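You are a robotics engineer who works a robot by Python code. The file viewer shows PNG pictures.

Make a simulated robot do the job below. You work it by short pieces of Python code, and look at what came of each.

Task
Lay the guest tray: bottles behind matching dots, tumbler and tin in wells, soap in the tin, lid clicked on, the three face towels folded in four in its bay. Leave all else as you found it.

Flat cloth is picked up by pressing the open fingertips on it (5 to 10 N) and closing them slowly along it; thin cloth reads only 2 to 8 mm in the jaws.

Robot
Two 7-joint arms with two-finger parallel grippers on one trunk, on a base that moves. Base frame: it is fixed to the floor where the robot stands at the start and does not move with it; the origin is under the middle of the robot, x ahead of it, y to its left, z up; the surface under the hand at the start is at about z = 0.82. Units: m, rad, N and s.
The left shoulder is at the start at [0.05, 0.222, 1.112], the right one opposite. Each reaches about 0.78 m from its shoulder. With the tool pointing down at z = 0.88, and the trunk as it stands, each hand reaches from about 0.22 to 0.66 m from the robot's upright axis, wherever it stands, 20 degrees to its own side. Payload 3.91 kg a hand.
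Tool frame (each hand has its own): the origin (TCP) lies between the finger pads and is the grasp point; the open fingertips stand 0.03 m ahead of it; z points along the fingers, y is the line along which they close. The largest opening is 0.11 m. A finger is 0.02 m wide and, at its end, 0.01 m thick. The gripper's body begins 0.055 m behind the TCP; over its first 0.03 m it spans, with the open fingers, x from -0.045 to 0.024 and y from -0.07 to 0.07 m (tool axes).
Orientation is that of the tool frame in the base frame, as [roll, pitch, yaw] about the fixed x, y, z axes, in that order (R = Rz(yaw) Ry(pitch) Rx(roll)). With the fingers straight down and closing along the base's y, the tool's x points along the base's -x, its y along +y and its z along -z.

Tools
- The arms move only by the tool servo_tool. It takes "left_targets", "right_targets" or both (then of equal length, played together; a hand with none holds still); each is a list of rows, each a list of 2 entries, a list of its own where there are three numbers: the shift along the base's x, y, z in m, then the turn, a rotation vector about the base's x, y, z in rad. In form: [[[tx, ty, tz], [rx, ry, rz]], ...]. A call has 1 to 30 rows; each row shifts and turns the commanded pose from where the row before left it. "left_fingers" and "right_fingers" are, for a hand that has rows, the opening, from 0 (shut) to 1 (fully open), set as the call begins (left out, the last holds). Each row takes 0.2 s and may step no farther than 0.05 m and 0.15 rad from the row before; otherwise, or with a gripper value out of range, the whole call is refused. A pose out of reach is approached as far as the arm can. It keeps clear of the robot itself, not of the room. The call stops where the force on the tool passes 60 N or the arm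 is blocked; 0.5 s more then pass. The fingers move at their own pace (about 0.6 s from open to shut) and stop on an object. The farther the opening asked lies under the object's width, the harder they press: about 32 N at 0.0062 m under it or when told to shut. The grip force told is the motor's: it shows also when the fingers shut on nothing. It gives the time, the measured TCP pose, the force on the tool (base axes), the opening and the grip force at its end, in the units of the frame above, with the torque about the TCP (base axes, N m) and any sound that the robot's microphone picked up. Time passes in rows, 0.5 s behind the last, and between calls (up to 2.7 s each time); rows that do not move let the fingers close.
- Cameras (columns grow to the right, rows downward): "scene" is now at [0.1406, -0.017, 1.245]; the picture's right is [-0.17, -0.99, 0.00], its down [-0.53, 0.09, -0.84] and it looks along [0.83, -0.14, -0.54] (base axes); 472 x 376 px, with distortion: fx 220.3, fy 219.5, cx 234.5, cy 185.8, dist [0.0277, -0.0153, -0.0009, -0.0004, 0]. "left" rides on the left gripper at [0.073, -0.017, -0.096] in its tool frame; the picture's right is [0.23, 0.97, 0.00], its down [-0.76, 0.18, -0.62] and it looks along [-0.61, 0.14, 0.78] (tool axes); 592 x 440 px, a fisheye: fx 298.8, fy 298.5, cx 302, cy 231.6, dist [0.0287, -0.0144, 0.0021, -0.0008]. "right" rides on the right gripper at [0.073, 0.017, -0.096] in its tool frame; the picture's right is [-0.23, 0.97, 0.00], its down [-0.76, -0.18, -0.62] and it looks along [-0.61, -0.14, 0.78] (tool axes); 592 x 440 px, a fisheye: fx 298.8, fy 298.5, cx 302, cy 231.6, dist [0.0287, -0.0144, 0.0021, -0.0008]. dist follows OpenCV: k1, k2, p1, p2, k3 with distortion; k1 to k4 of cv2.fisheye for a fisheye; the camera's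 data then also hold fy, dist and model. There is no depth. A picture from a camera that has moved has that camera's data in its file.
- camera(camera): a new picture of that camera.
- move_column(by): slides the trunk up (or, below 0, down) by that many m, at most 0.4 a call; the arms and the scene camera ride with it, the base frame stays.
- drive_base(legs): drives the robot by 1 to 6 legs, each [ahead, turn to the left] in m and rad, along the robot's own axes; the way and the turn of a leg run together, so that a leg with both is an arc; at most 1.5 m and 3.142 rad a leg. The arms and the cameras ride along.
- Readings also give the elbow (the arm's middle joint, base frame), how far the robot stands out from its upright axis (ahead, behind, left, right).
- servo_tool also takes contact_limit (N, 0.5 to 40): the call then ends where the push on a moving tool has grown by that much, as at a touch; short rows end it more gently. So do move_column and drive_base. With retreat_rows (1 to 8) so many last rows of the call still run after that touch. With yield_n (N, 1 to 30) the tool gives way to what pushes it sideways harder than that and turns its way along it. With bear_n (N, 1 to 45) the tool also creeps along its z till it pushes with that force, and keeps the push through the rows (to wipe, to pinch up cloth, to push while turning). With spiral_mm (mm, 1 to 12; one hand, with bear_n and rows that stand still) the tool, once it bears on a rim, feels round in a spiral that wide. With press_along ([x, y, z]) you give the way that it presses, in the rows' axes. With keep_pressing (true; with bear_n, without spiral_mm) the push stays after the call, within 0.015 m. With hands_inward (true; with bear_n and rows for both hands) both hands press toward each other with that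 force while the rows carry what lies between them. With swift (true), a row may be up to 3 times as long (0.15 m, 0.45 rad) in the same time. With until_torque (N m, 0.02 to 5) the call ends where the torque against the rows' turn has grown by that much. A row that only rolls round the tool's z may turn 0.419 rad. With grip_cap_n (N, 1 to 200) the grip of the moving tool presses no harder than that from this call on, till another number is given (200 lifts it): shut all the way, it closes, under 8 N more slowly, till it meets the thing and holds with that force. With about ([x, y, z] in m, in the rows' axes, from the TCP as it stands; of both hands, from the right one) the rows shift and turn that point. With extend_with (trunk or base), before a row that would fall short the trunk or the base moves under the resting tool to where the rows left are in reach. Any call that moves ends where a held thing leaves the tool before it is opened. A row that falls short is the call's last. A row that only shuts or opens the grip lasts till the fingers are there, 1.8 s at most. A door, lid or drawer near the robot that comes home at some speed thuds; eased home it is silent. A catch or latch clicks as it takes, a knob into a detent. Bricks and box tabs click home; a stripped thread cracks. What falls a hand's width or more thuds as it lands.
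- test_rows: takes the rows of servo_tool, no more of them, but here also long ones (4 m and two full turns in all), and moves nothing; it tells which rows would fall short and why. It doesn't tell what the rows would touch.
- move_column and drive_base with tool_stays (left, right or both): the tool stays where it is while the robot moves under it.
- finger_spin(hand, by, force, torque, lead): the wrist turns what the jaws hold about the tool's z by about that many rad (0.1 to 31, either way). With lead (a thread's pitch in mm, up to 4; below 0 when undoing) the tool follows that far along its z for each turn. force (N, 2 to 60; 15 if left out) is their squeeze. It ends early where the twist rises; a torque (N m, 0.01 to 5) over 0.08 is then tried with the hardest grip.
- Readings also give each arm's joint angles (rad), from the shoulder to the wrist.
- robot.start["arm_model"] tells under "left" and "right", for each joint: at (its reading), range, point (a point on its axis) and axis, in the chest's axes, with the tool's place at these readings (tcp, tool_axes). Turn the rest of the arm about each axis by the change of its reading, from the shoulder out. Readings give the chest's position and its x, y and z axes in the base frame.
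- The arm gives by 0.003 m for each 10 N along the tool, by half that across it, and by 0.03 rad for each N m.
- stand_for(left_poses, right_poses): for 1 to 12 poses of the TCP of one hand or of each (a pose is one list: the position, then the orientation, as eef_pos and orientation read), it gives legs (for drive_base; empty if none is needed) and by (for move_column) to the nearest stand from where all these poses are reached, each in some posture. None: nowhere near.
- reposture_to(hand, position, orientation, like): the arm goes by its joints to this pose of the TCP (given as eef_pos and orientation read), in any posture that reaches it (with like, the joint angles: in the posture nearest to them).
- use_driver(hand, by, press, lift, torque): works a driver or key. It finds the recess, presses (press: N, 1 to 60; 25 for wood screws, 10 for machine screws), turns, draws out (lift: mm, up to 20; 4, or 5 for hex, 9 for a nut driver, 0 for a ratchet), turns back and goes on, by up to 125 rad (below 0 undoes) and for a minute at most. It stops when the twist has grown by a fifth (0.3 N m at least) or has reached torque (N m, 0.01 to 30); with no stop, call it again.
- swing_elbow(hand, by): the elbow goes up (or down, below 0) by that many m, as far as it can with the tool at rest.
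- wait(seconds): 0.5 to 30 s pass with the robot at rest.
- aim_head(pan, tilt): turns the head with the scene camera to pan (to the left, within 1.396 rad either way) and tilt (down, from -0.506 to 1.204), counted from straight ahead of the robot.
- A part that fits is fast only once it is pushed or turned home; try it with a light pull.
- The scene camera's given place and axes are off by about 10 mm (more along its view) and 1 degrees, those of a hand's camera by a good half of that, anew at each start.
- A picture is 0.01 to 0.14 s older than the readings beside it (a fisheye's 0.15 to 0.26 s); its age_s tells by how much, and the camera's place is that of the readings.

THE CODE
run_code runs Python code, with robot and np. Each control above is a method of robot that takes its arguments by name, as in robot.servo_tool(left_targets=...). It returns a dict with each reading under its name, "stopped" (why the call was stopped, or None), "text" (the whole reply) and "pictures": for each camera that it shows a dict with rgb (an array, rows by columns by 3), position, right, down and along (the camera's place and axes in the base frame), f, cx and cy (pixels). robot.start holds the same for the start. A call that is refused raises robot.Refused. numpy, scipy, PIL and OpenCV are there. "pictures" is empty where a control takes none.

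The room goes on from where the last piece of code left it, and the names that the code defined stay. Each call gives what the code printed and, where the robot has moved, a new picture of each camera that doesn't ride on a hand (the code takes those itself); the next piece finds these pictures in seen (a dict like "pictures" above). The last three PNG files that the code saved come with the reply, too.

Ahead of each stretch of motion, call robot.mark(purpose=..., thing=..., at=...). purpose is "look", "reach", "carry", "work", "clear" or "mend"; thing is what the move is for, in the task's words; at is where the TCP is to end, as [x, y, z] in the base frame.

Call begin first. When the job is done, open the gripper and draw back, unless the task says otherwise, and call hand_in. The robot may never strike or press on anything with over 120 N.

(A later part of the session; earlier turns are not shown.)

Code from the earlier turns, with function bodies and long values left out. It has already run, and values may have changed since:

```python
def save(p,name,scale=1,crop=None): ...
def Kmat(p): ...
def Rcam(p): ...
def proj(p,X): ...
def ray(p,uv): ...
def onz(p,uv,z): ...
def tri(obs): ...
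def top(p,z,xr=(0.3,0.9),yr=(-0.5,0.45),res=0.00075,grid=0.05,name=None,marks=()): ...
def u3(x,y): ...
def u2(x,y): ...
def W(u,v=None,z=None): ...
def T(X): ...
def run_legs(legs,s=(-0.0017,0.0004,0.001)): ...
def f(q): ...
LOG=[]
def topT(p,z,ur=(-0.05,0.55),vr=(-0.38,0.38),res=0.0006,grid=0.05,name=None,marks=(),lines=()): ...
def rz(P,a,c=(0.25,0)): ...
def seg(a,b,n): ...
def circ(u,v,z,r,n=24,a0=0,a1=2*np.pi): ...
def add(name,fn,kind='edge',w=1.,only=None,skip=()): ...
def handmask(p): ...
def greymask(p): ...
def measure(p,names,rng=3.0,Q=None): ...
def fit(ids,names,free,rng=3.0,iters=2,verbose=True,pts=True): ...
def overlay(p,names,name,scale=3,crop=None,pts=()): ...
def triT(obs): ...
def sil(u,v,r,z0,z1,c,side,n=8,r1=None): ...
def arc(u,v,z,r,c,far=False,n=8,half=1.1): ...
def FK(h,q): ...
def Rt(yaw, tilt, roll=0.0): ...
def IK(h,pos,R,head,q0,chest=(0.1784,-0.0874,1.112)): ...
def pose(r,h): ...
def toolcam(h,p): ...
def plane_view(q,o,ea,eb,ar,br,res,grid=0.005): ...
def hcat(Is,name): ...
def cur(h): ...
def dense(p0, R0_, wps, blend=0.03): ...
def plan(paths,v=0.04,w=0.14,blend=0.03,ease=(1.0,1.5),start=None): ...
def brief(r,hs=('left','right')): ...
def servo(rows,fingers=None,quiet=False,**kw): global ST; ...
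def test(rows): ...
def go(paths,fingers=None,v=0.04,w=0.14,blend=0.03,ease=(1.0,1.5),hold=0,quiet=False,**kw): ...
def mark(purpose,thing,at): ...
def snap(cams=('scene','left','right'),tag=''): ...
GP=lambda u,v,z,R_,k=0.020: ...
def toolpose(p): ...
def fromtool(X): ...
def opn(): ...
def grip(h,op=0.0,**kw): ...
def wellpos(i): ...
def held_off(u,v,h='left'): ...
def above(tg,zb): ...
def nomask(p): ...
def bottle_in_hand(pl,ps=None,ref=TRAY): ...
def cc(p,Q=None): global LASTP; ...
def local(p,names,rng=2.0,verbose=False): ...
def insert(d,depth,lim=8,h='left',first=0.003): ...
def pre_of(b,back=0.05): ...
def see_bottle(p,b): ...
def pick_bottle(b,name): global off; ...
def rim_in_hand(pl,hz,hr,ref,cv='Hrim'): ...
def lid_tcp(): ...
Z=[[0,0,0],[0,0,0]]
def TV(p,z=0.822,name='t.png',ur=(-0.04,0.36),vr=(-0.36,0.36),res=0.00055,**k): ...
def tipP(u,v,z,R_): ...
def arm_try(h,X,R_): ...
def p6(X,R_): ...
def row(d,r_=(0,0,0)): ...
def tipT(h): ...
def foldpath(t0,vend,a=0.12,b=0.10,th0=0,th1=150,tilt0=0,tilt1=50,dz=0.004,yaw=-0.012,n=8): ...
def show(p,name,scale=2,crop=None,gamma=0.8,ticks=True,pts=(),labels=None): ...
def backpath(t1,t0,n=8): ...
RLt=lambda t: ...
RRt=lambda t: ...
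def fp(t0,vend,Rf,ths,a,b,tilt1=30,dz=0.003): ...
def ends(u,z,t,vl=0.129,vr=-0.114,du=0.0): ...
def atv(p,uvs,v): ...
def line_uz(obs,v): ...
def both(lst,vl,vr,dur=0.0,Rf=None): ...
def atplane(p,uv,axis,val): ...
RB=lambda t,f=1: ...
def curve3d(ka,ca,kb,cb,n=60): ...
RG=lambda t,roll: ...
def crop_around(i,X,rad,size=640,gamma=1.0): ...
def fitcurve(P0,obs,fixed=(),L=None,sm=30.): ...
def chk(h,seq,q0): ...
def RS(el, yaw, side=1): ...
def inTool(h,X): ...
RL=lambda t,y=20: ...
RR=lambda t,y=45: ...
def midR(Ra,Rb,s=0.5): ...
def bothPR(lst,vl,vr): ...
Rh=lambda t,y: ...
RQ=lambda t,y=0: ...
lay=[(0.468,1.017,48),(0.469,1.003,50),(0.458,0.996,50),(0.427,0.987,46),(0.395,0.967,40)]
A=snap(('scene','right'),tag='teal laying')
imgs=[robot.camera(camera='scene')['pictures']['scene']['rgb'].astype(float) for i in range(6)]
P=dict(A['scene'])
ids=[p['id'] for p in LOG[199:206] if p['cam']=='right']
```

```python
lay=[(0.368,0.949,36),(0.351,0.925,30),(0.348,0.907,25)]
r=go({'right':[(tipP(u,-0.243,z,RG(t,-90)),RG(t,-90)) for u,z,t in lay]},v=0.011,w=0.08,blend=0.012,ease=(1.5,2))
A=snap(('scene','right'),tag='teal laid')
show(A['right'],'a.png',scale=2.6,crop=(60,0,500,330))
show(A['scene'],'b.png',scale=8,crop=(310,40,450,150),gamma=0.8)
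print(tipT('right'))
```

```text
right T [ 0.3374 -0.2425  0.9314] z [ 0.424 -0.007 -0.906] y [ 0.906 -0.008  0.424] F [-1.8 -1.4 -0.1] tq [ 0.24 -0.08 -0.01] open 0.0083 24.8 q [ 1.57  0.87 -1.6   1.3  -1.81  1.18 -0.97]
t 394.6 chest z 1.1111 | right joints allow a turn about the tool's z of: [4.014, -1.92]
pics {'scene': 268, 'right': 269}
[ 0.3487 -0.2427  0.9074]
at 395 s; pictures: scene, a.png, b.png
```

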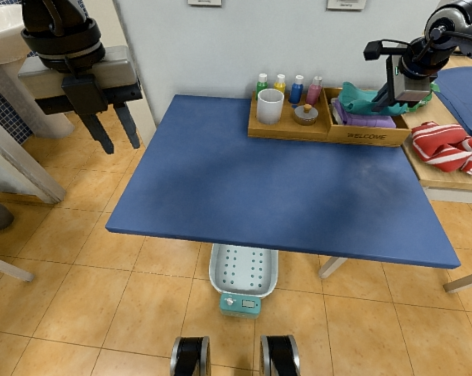

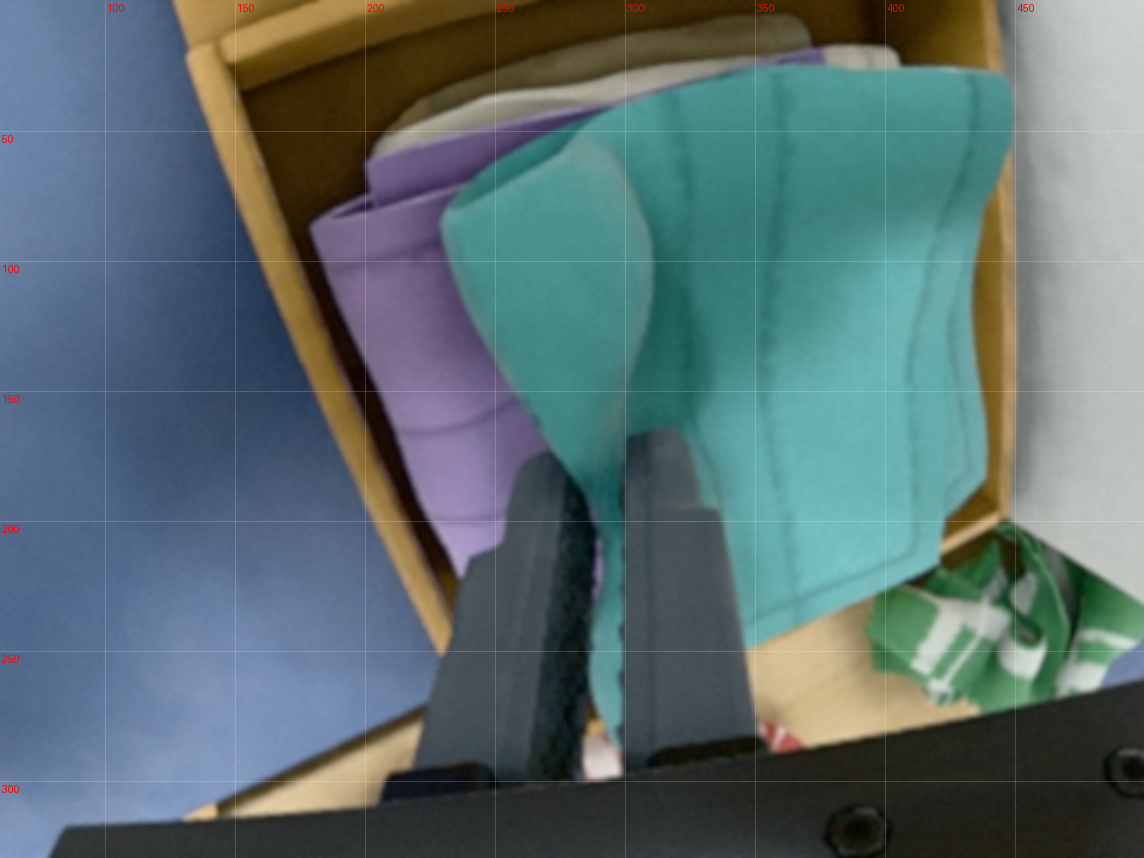

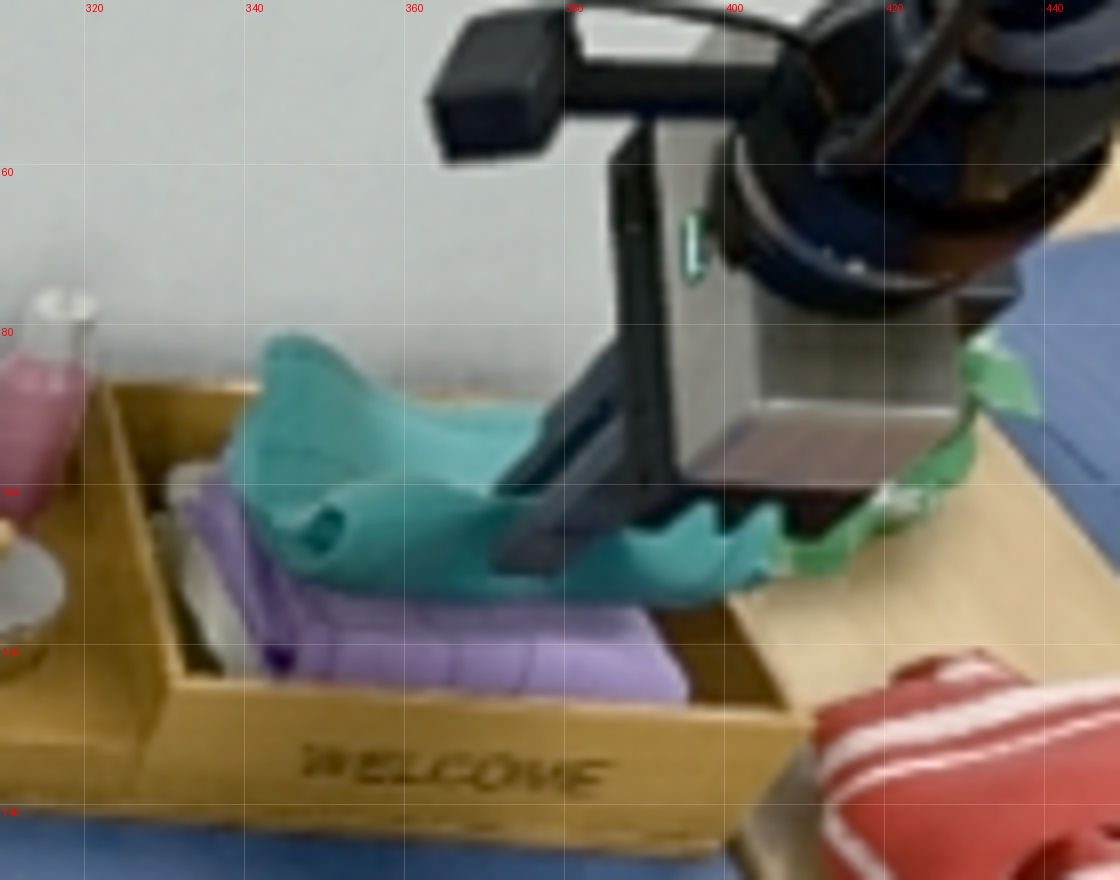

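```python
print('far edge');print(curve3d(268,[(342.5,84),(346,81.3),(352,84),(356,88.5),(362,90),(370,90.3)],269,[(440,27),(448,33),(449,48),(440,70),(434,95),(434,130),(438,160),(439,183),(424,198)],n=120).round(3))
print('left edge');print(curve3d(268,[(342,88),(339,93),(338,98),(340,103),(344,108),(349,112)],269,[(445,28),(400,25),(350,26),(320,32),(290,43),(260,56),(235,73),(229,85)],n=120).round(3))
print('front-left crest',triT([(268,(352,104.5)),(269,(276,58))]))
print('front right',atplane(A['scene'],np.array([(407,103),(406,110),(398,115)],float),0,0.345).round(3))
print(atplane(A['right'],np.array([(421,218),(439,183),(347,249)],float),2,0.895).round(3))
imgs=[robot.camera(camera='scene')['pictures']['scene']['rgb'].astype(float) for i in range(6)]
P=dict(A['scene']); P['rgb']=np.mean(imgs,0).astype(np.uint8)
show(P,'b.png',scale=13,crop=(325,72,415,130),gamma=0.7,ticks=False)
```

```text
far edge
[[ 0.466 -0.191  0.901  0.2  ]
 [ 0.444 -0.188  0.92   0.   ]
 [ 0.441 -0.205  0.915  0.3  ]
 [ 0.454 -0.226  0.896  0.1  ]
 [ 0.46  -0.247  0.89   0.3  ]
 [ 0.464 -0.27   0.888  0.2  ]]
left edge
[[ 0.432 -0.181  0.907  0.1  ]
 [ 0.439 -0.181  0.889  0.1  ]
 [ 0.43  -0.18   0.88   0.2  ]
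 [ 0.397 -0.178  0.884  0.3  ]
 [ 0.365 -0.18   0.89   0.1  ]
 [ 0.341 -0.185  0.894  0.   ]]
front-left crest (array([ 0.3553, -0.1861,  0.9077]), [[-1.6, -0.6], [-2.1, 9.7]])
front right [[ 0.345 -0.306  0.923]
 [ 0.345 -0.314  0.905]
 [ 0.345 -0.304  0.891]]
[[ 0.441 -0.316  0.895]
 [ 0.459 -0.293  0.895]
 [ 0.376 -0.308  0.895]]
at 395 s; pictures: b.png
```

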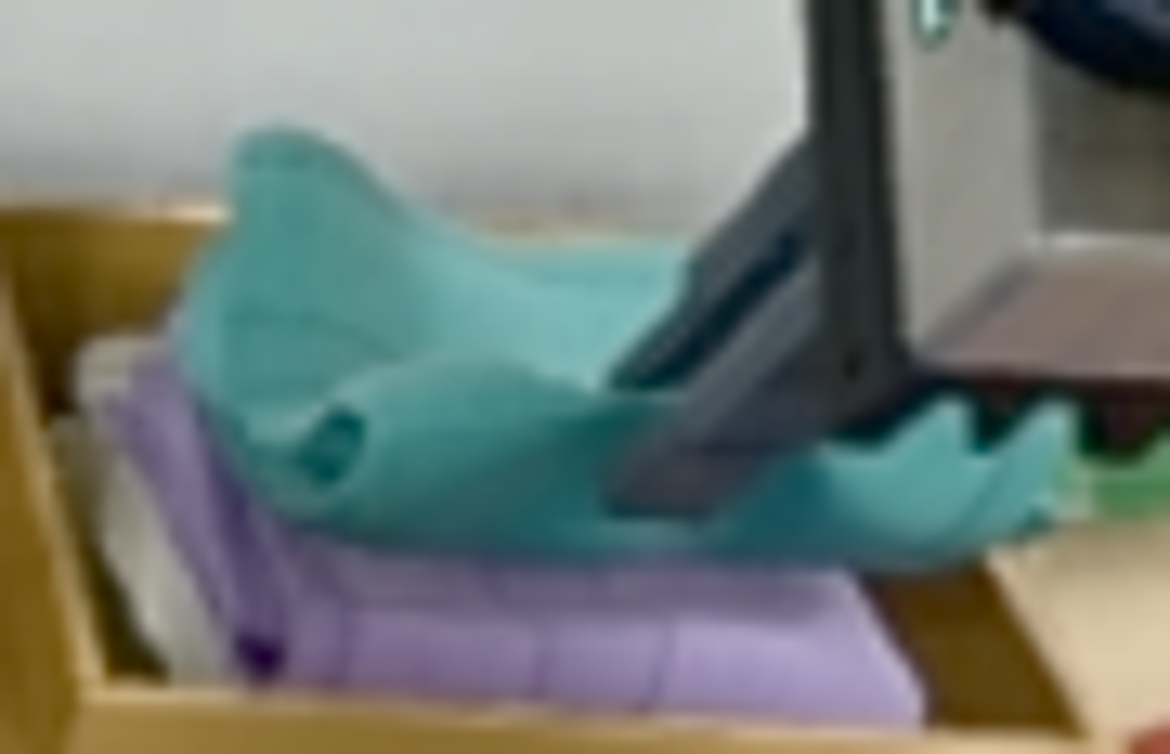

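```python
Rf=RG(19,-90)
r=go({'right':[(tipP(0.348,-0.243,0.901,Rf),Rf)]},v=0.006,w=0.06,ease=(1,1),quiet=True)
mark('clear','teal face towel',tipP(0.30,-0.242,0.99,Rf))
r=servo({'right':[Z]*3},{'right':0.034})
A=snap(('scene','right'),tag='teal opened')
show(A['right'],'a.png',scale=2.6,crop=(60,0,500,330))
show(A['scene'],'b.png',scale=8,crop=(310,40,450,150),gamma=0.8)
print(tipT('right'))
```

```text
right T [ 0.3393 -0.2426  0.9258] z [ 0.327  0.002 -0.945] y [ 0.945 -0.009  0.327] F [-1.5 -0.8  1.3] tq [0.18 0.02 0.01] open 0.0343 0.2 q [ 1.57  0.8  -1.59  1.16 -1.72  1.26 -1.06]
t 396.4 chest z 1.1111 | right joints allow a turn about the tool's z of: [4.014, -1.92]
pics {'scene': 270, 'right': 271}
[ 0.3479 -0.2425  0.9008]
at 396 s; pictures: scene, a.png, b.png
```

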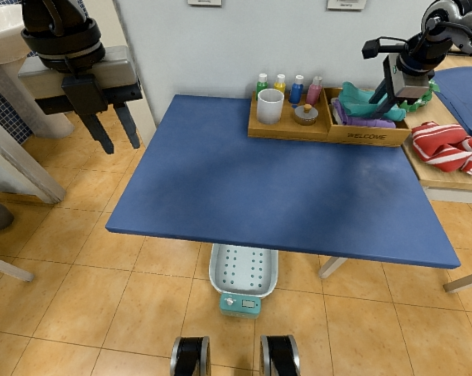

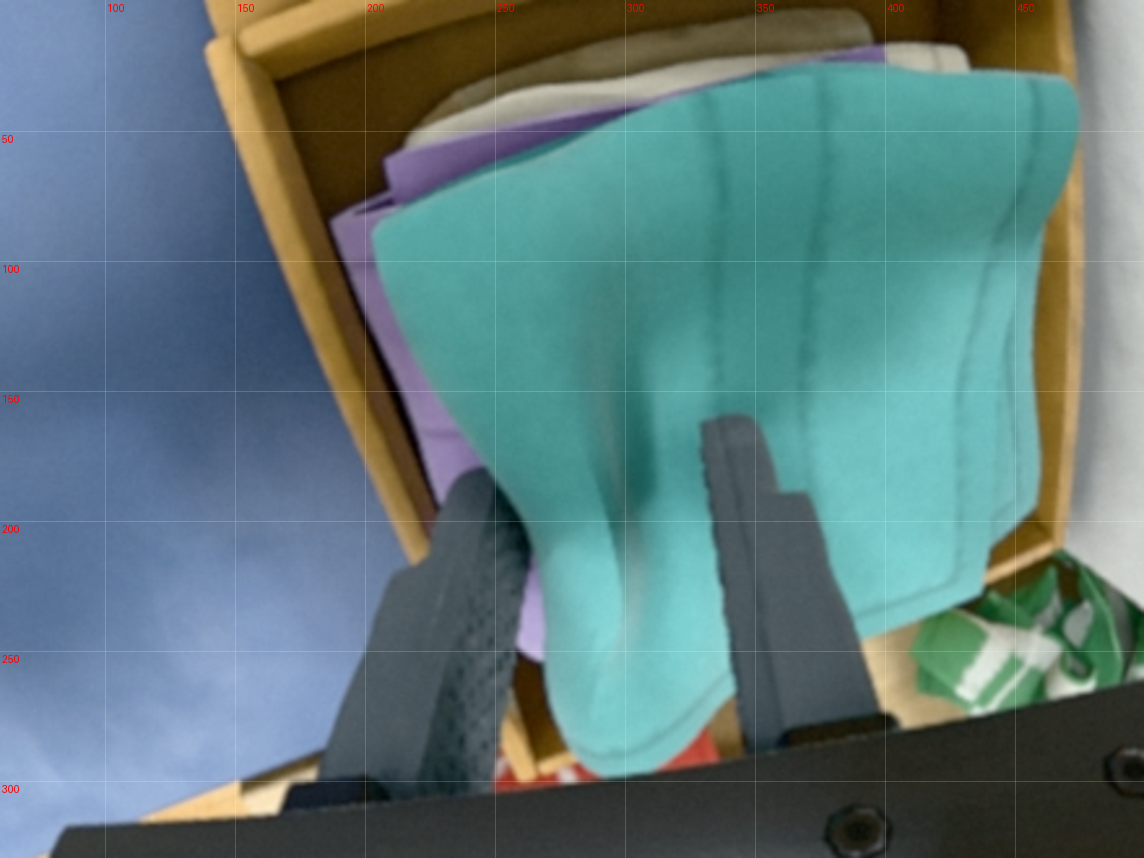

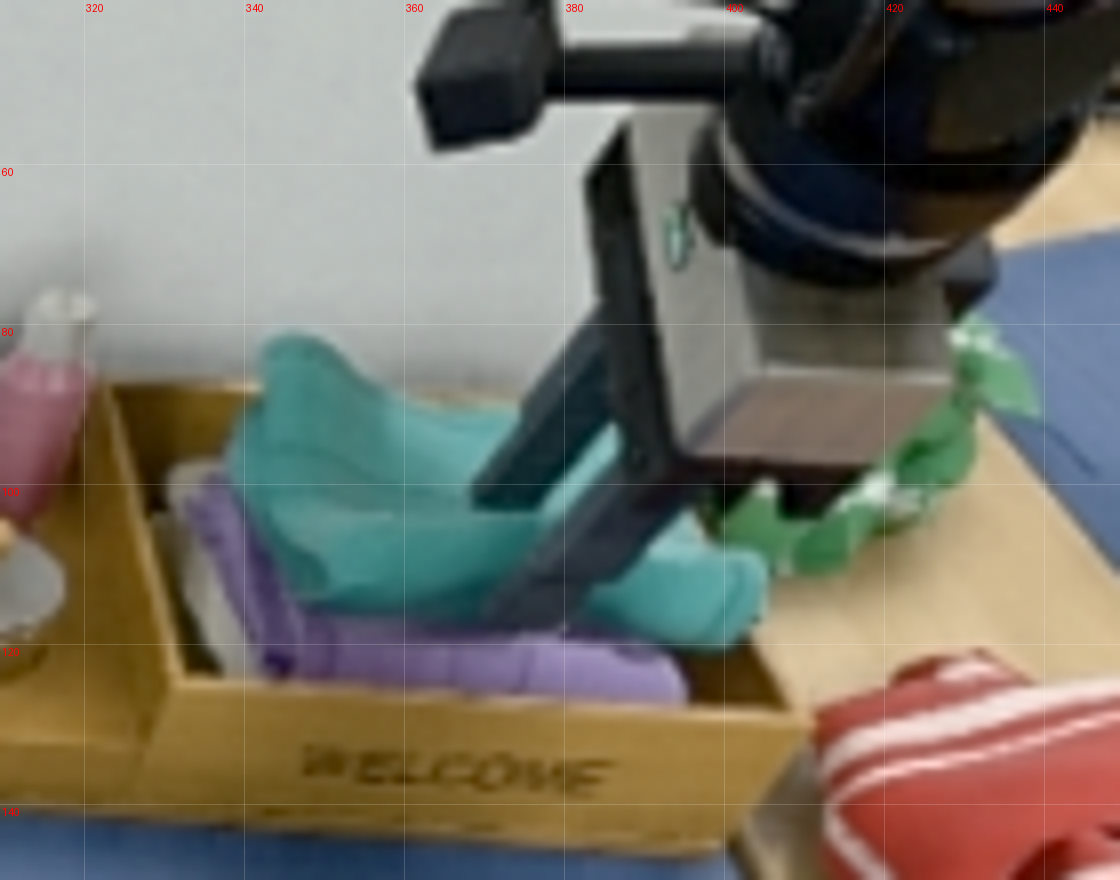

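```python
r=go({'right':[(tipP(0.335,-0.243,0.922,Rf),Rf),(tipP(0.318,-0.243,0.95,Rf),Rf),(tipP(0.295,-0.243,0.99,Rf),Rf)]},v=0.014,blend=0.012,ease=(2,1.5))
A=snap(('scene','right'),tag='stack3')
show(A['right'],'a.png',scale=3,crop=(140,0,520,320))
show(A['scene'],'b.png',scale=8,crop=(310,40,450,150),gamma=0.8)
TV(A['right'],0.897,'c.png',ur=(0.28,0.52),vr=(-0.37,-0.12),res=0.00028)
print(tipT('right'))
```

```text
right T [ 0.2865 -0.2435  1.016 ] z [ 0.328 -0.009 -0.945] y [ 0.944 -0.015  0.328] F [-0.4 -1.2  0.5] tq [ 0.19  0.16 -0.06] open 0.0343 0.0 q [ 1.76  0.95 -1.58  1.44 -1.68  1.46 -0.94]
t 398.7 chest z 1.1109 | right joints allow a turn about the tool's z of: [3.84, -1.92]
pics {'scene': 272, 'right': 273}
[ 0.2952 -0.2438  0.991 ]
at 399 s; pictures: scene, a.png, b.png, c.png
```

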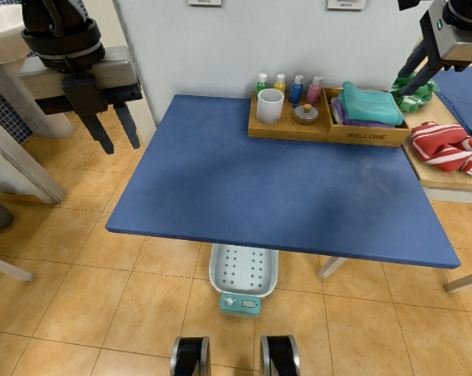

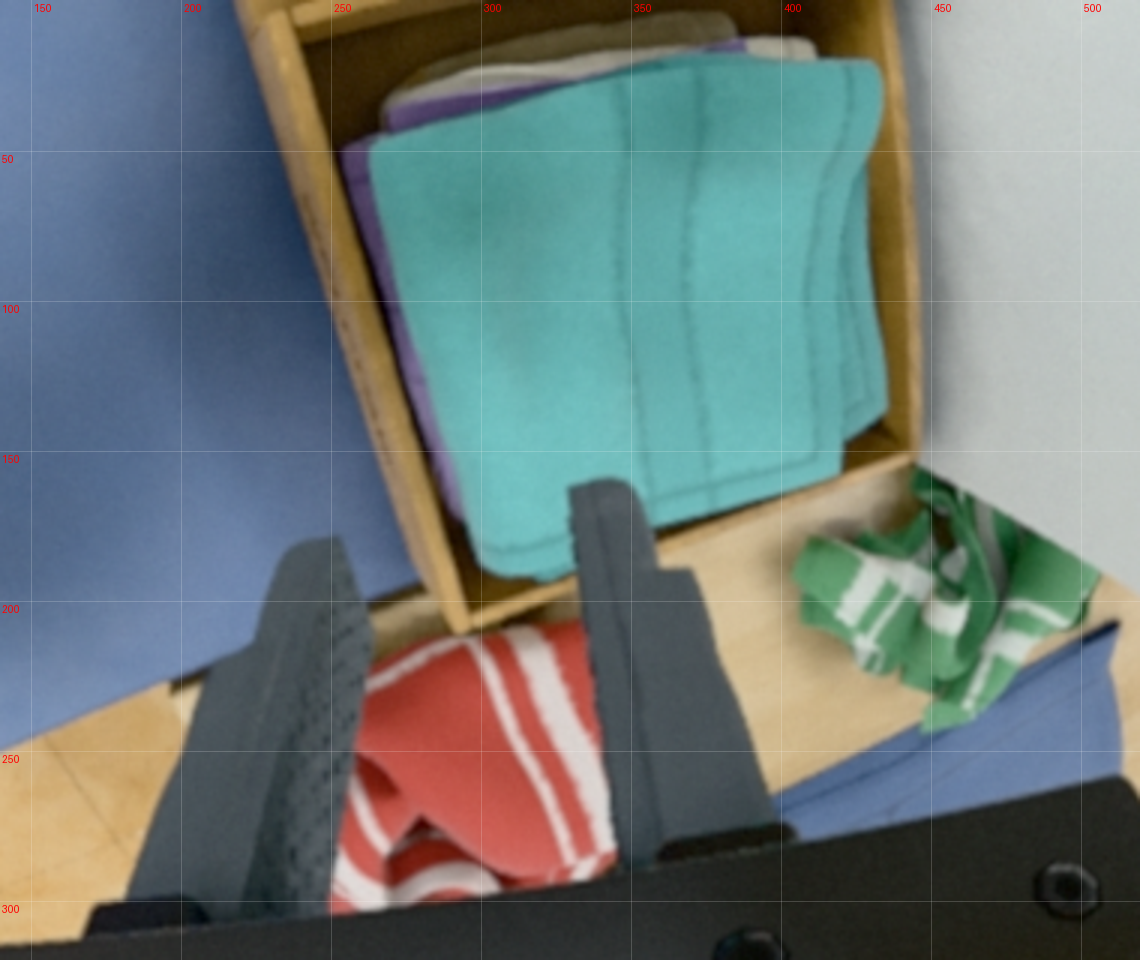

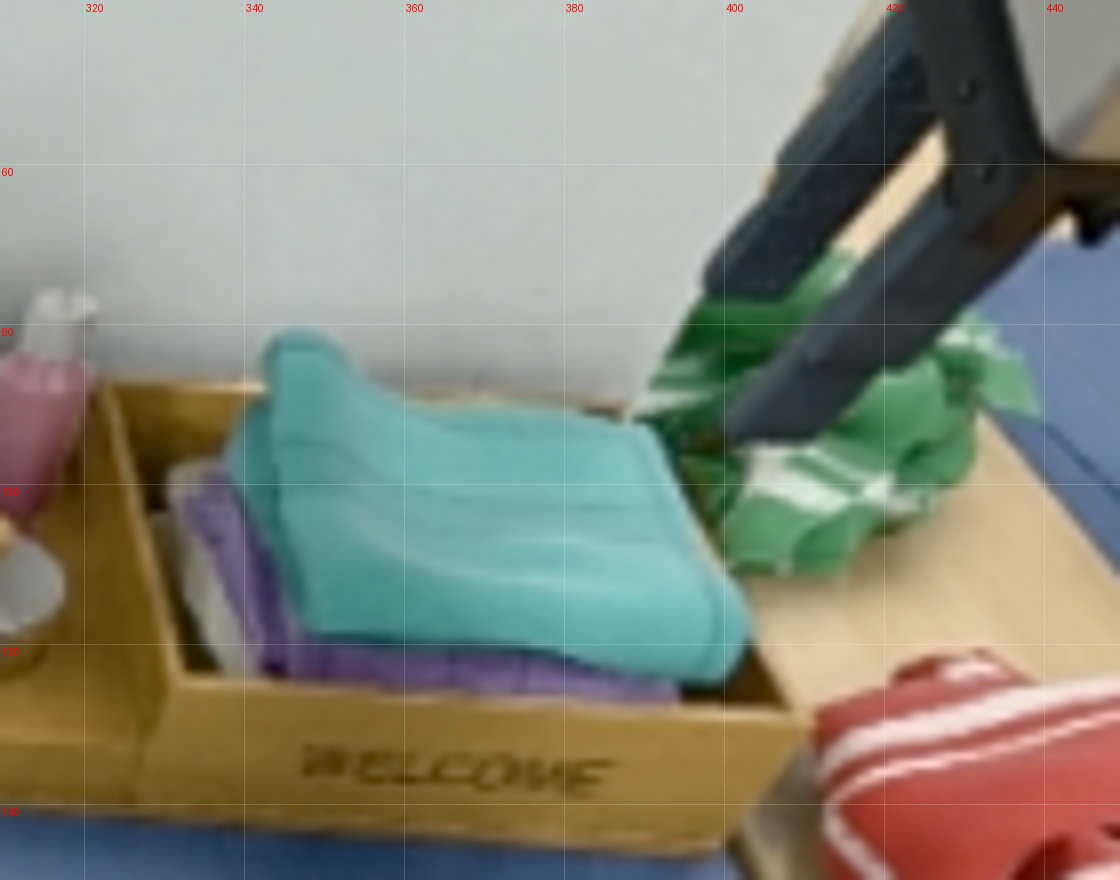

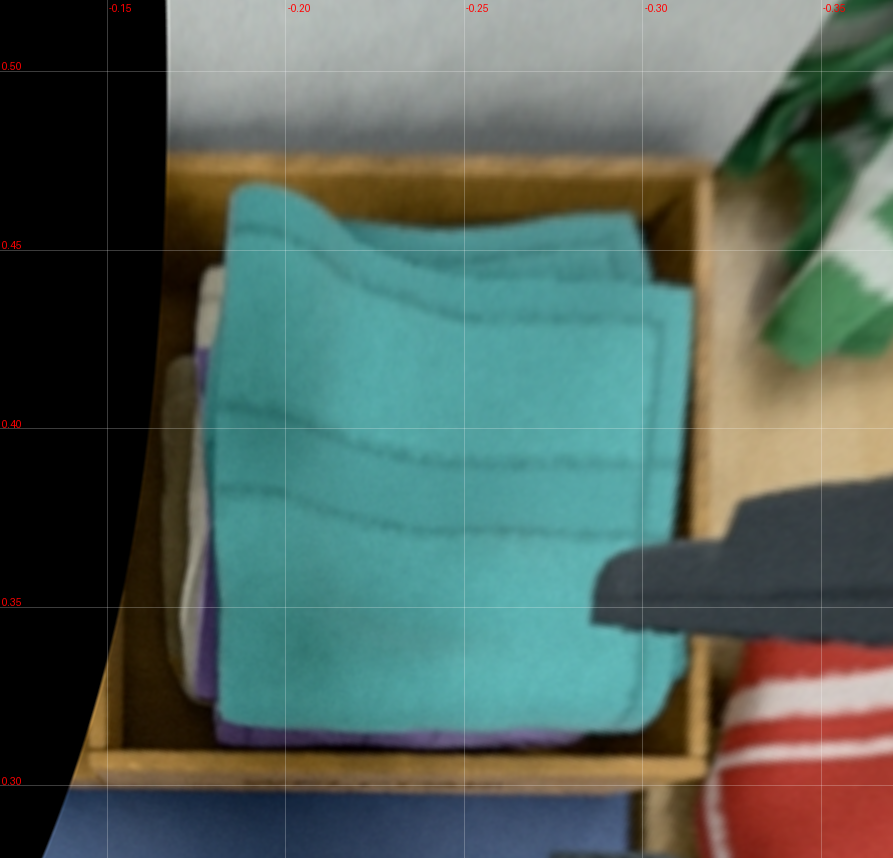

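```python
imgs=[robot.camera(camera='scene')['pictures']['scene']['rgb'].astype(float) for i in range(8)]
P=dict(A['scene']); P['rgb']=np.mean(imgs,0).astype(np.uint8)
show(P,'a.png',scale=7,crop=(240,62,420,155),gamma=0.85,ticks=False)
show(P,'b.png',scale=2.5,gamma=0.85,ticks=False)
s0=dict(robot.start['pictures']['scene']); show(s0,'c.png',scale=2.5,gamma=0.85,ticks=False)
```

```text
at 399 s; pictures: a.png, b.png, c.png
```

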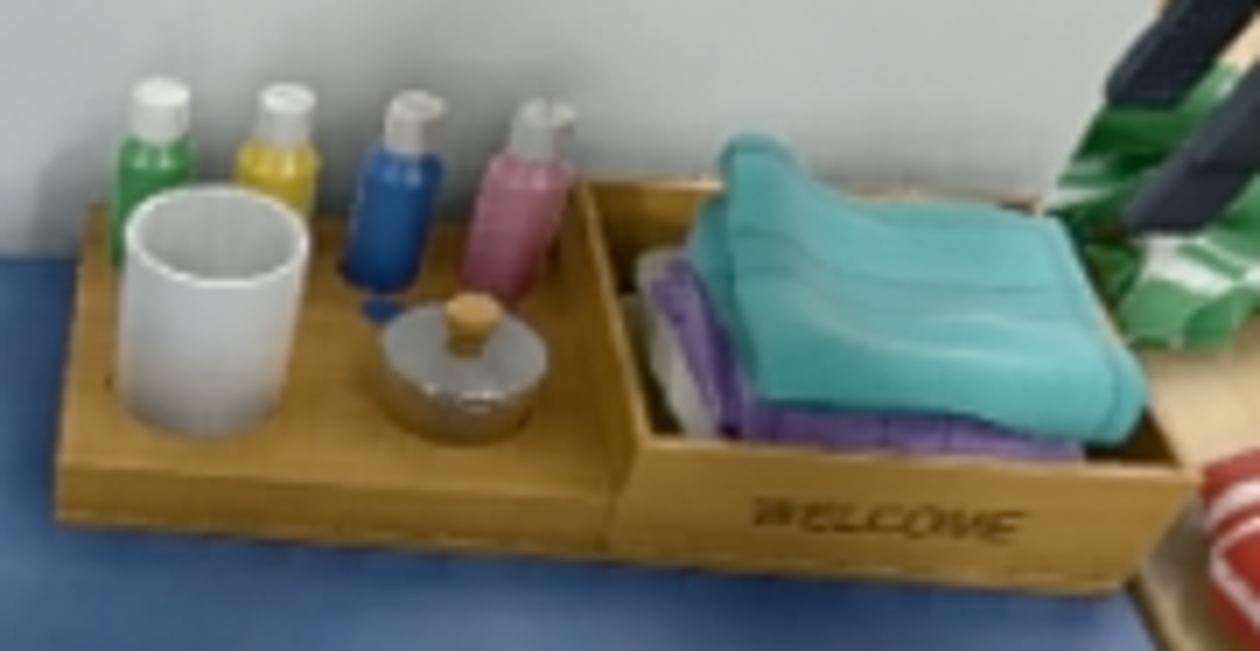

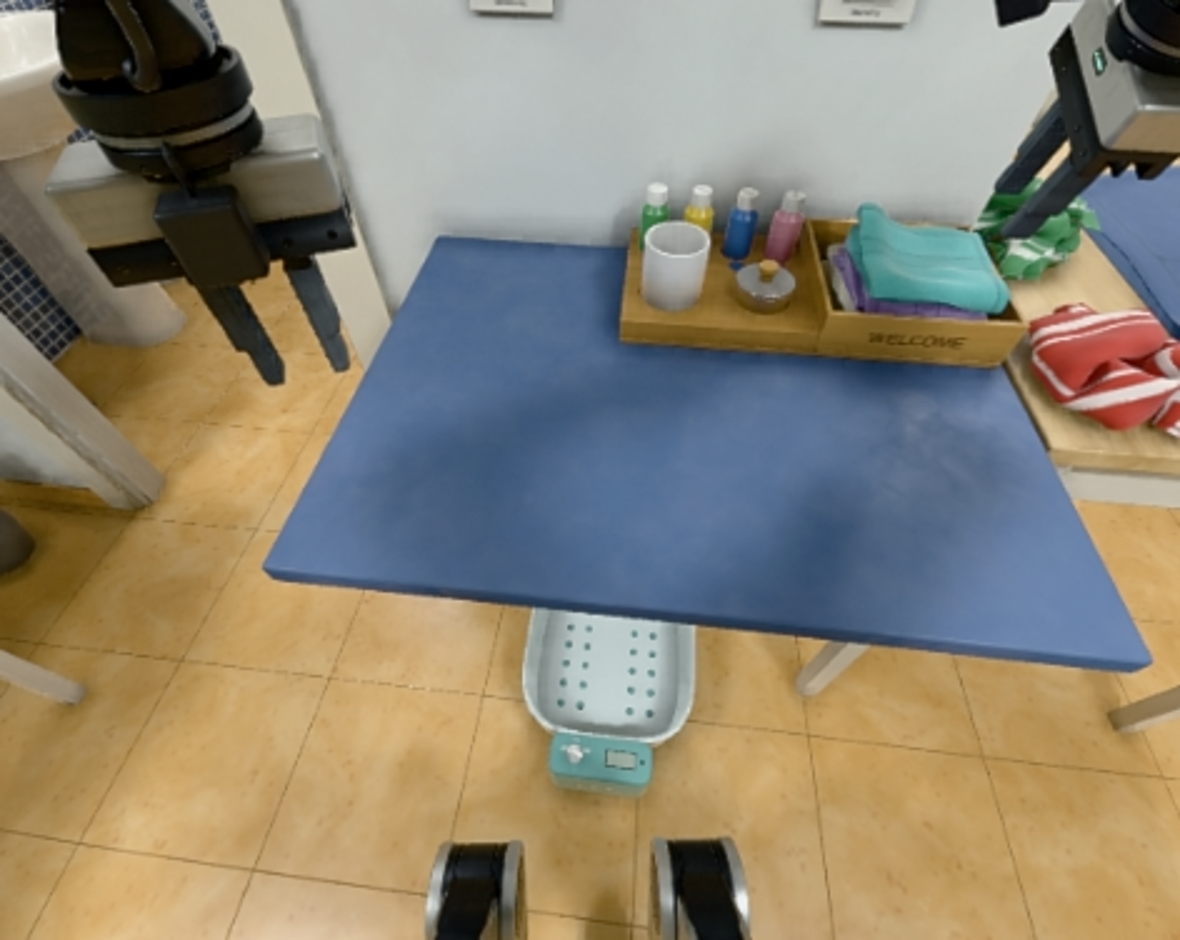

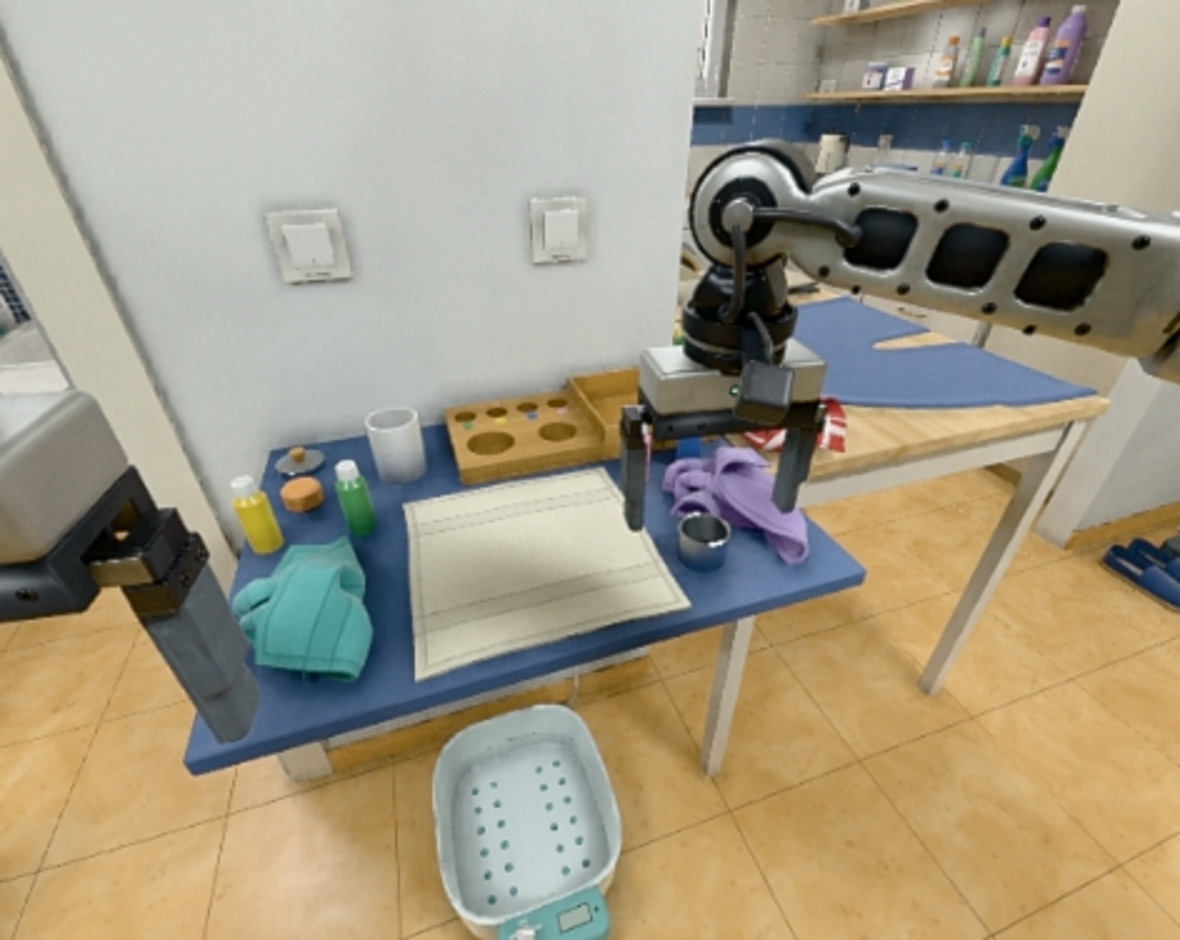

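```python
Re=RG(8,-75)
rows=plan({'right':[(tipP(0.15,-0.26,1.0,Re),Re)]},v=0.04)
t=test(rows)
if 'every row' in t['text']:
    mark('clear','guest tray',tipP(0.15,-0.26,1.0,Re))
    rows['left']=[Z]*len(rows['right'])
    r=servo(rows,{'right':0.11,'left':0.11})
A=snap(('scene','right'),tag='final')
show(A['scene'],'a.png',scale=7,crop=(240,62,420,155),gamma=0.85,ticks=False)
show(A['right'],'b.png',scale=2,ticks=False)
```

```text
test 5 rows: every row is in reach
right T [ 0.1462 -0.2597  1.0263] z [ 0.136  0.002 -0.991] y [ 0.955 -0.267  0.13 ] F [-0.9 -1.8 -0.2] tq [ 0.31 -0.04  0.02] open 0.11 0.0 q [ 1.82  1.24 -1.51  1.9  -1.5   1.72 -0.53]
left T [0.0798 0.2508 1.002 ] z [-0.    -0.006 -1.   ] y [ 0.421 -0.907  0.006] F [-0.5  0.3 -1.4] tq [ 0.05 -0.01  0.04] open 0.1097 0.0 q [ 1.89  0.8  -1.69  1.91 -1.32  1.6   1.42]
t 400.2 chest z 1.111 | left joints allow a turn about the tool's z of: [4.363, -1.571] | right joints allow a turn about the tool's z of: [3.491, -2.443]
pics {'scene': 274, 'right': 275}
at 400 s; pictures: scene, a.png, b.png
```

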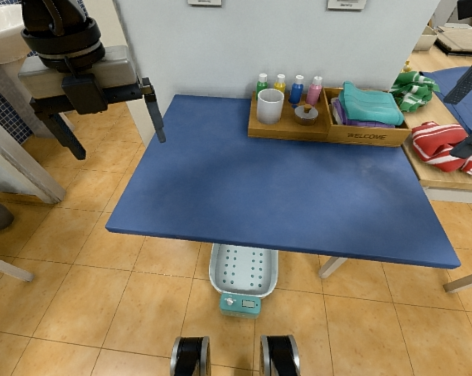

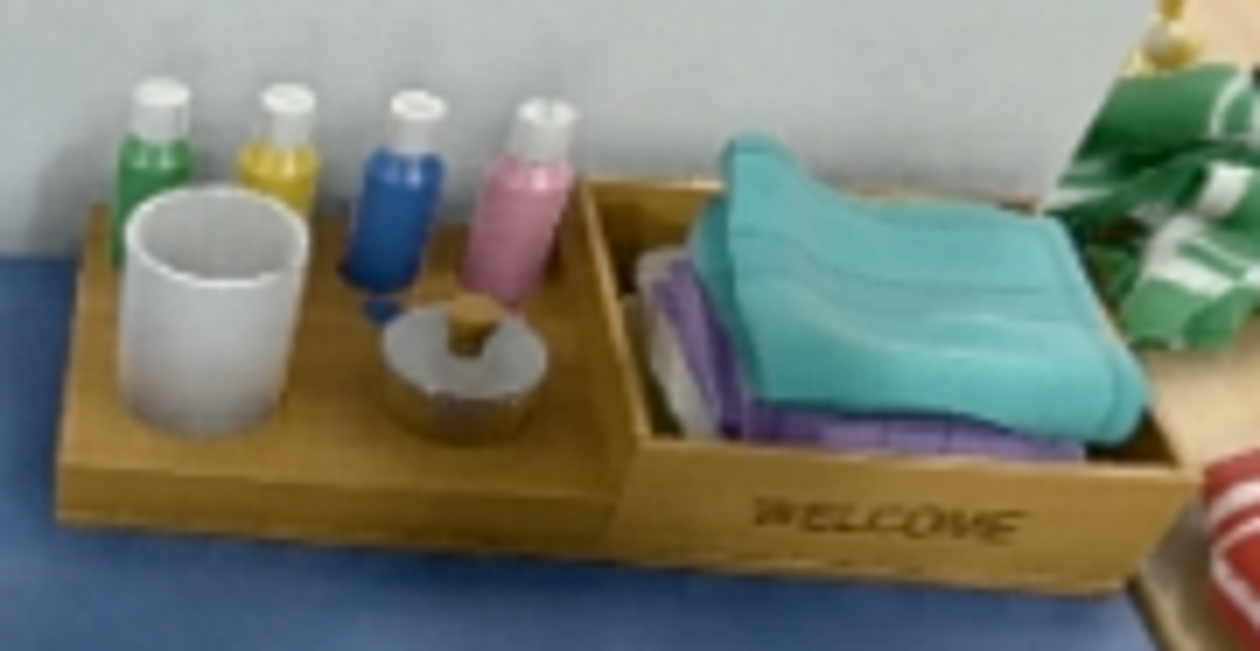

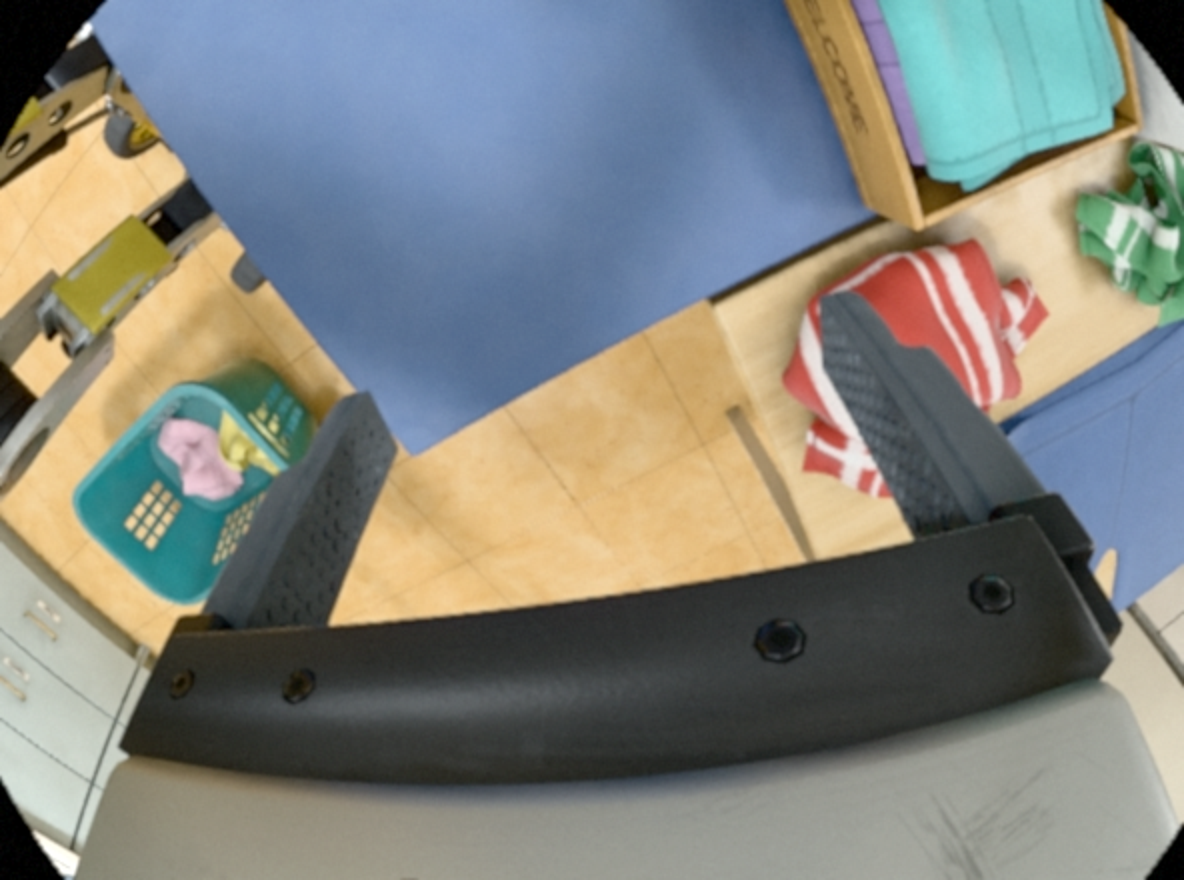

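Request:
hand_in()

```text
Handed in.
```

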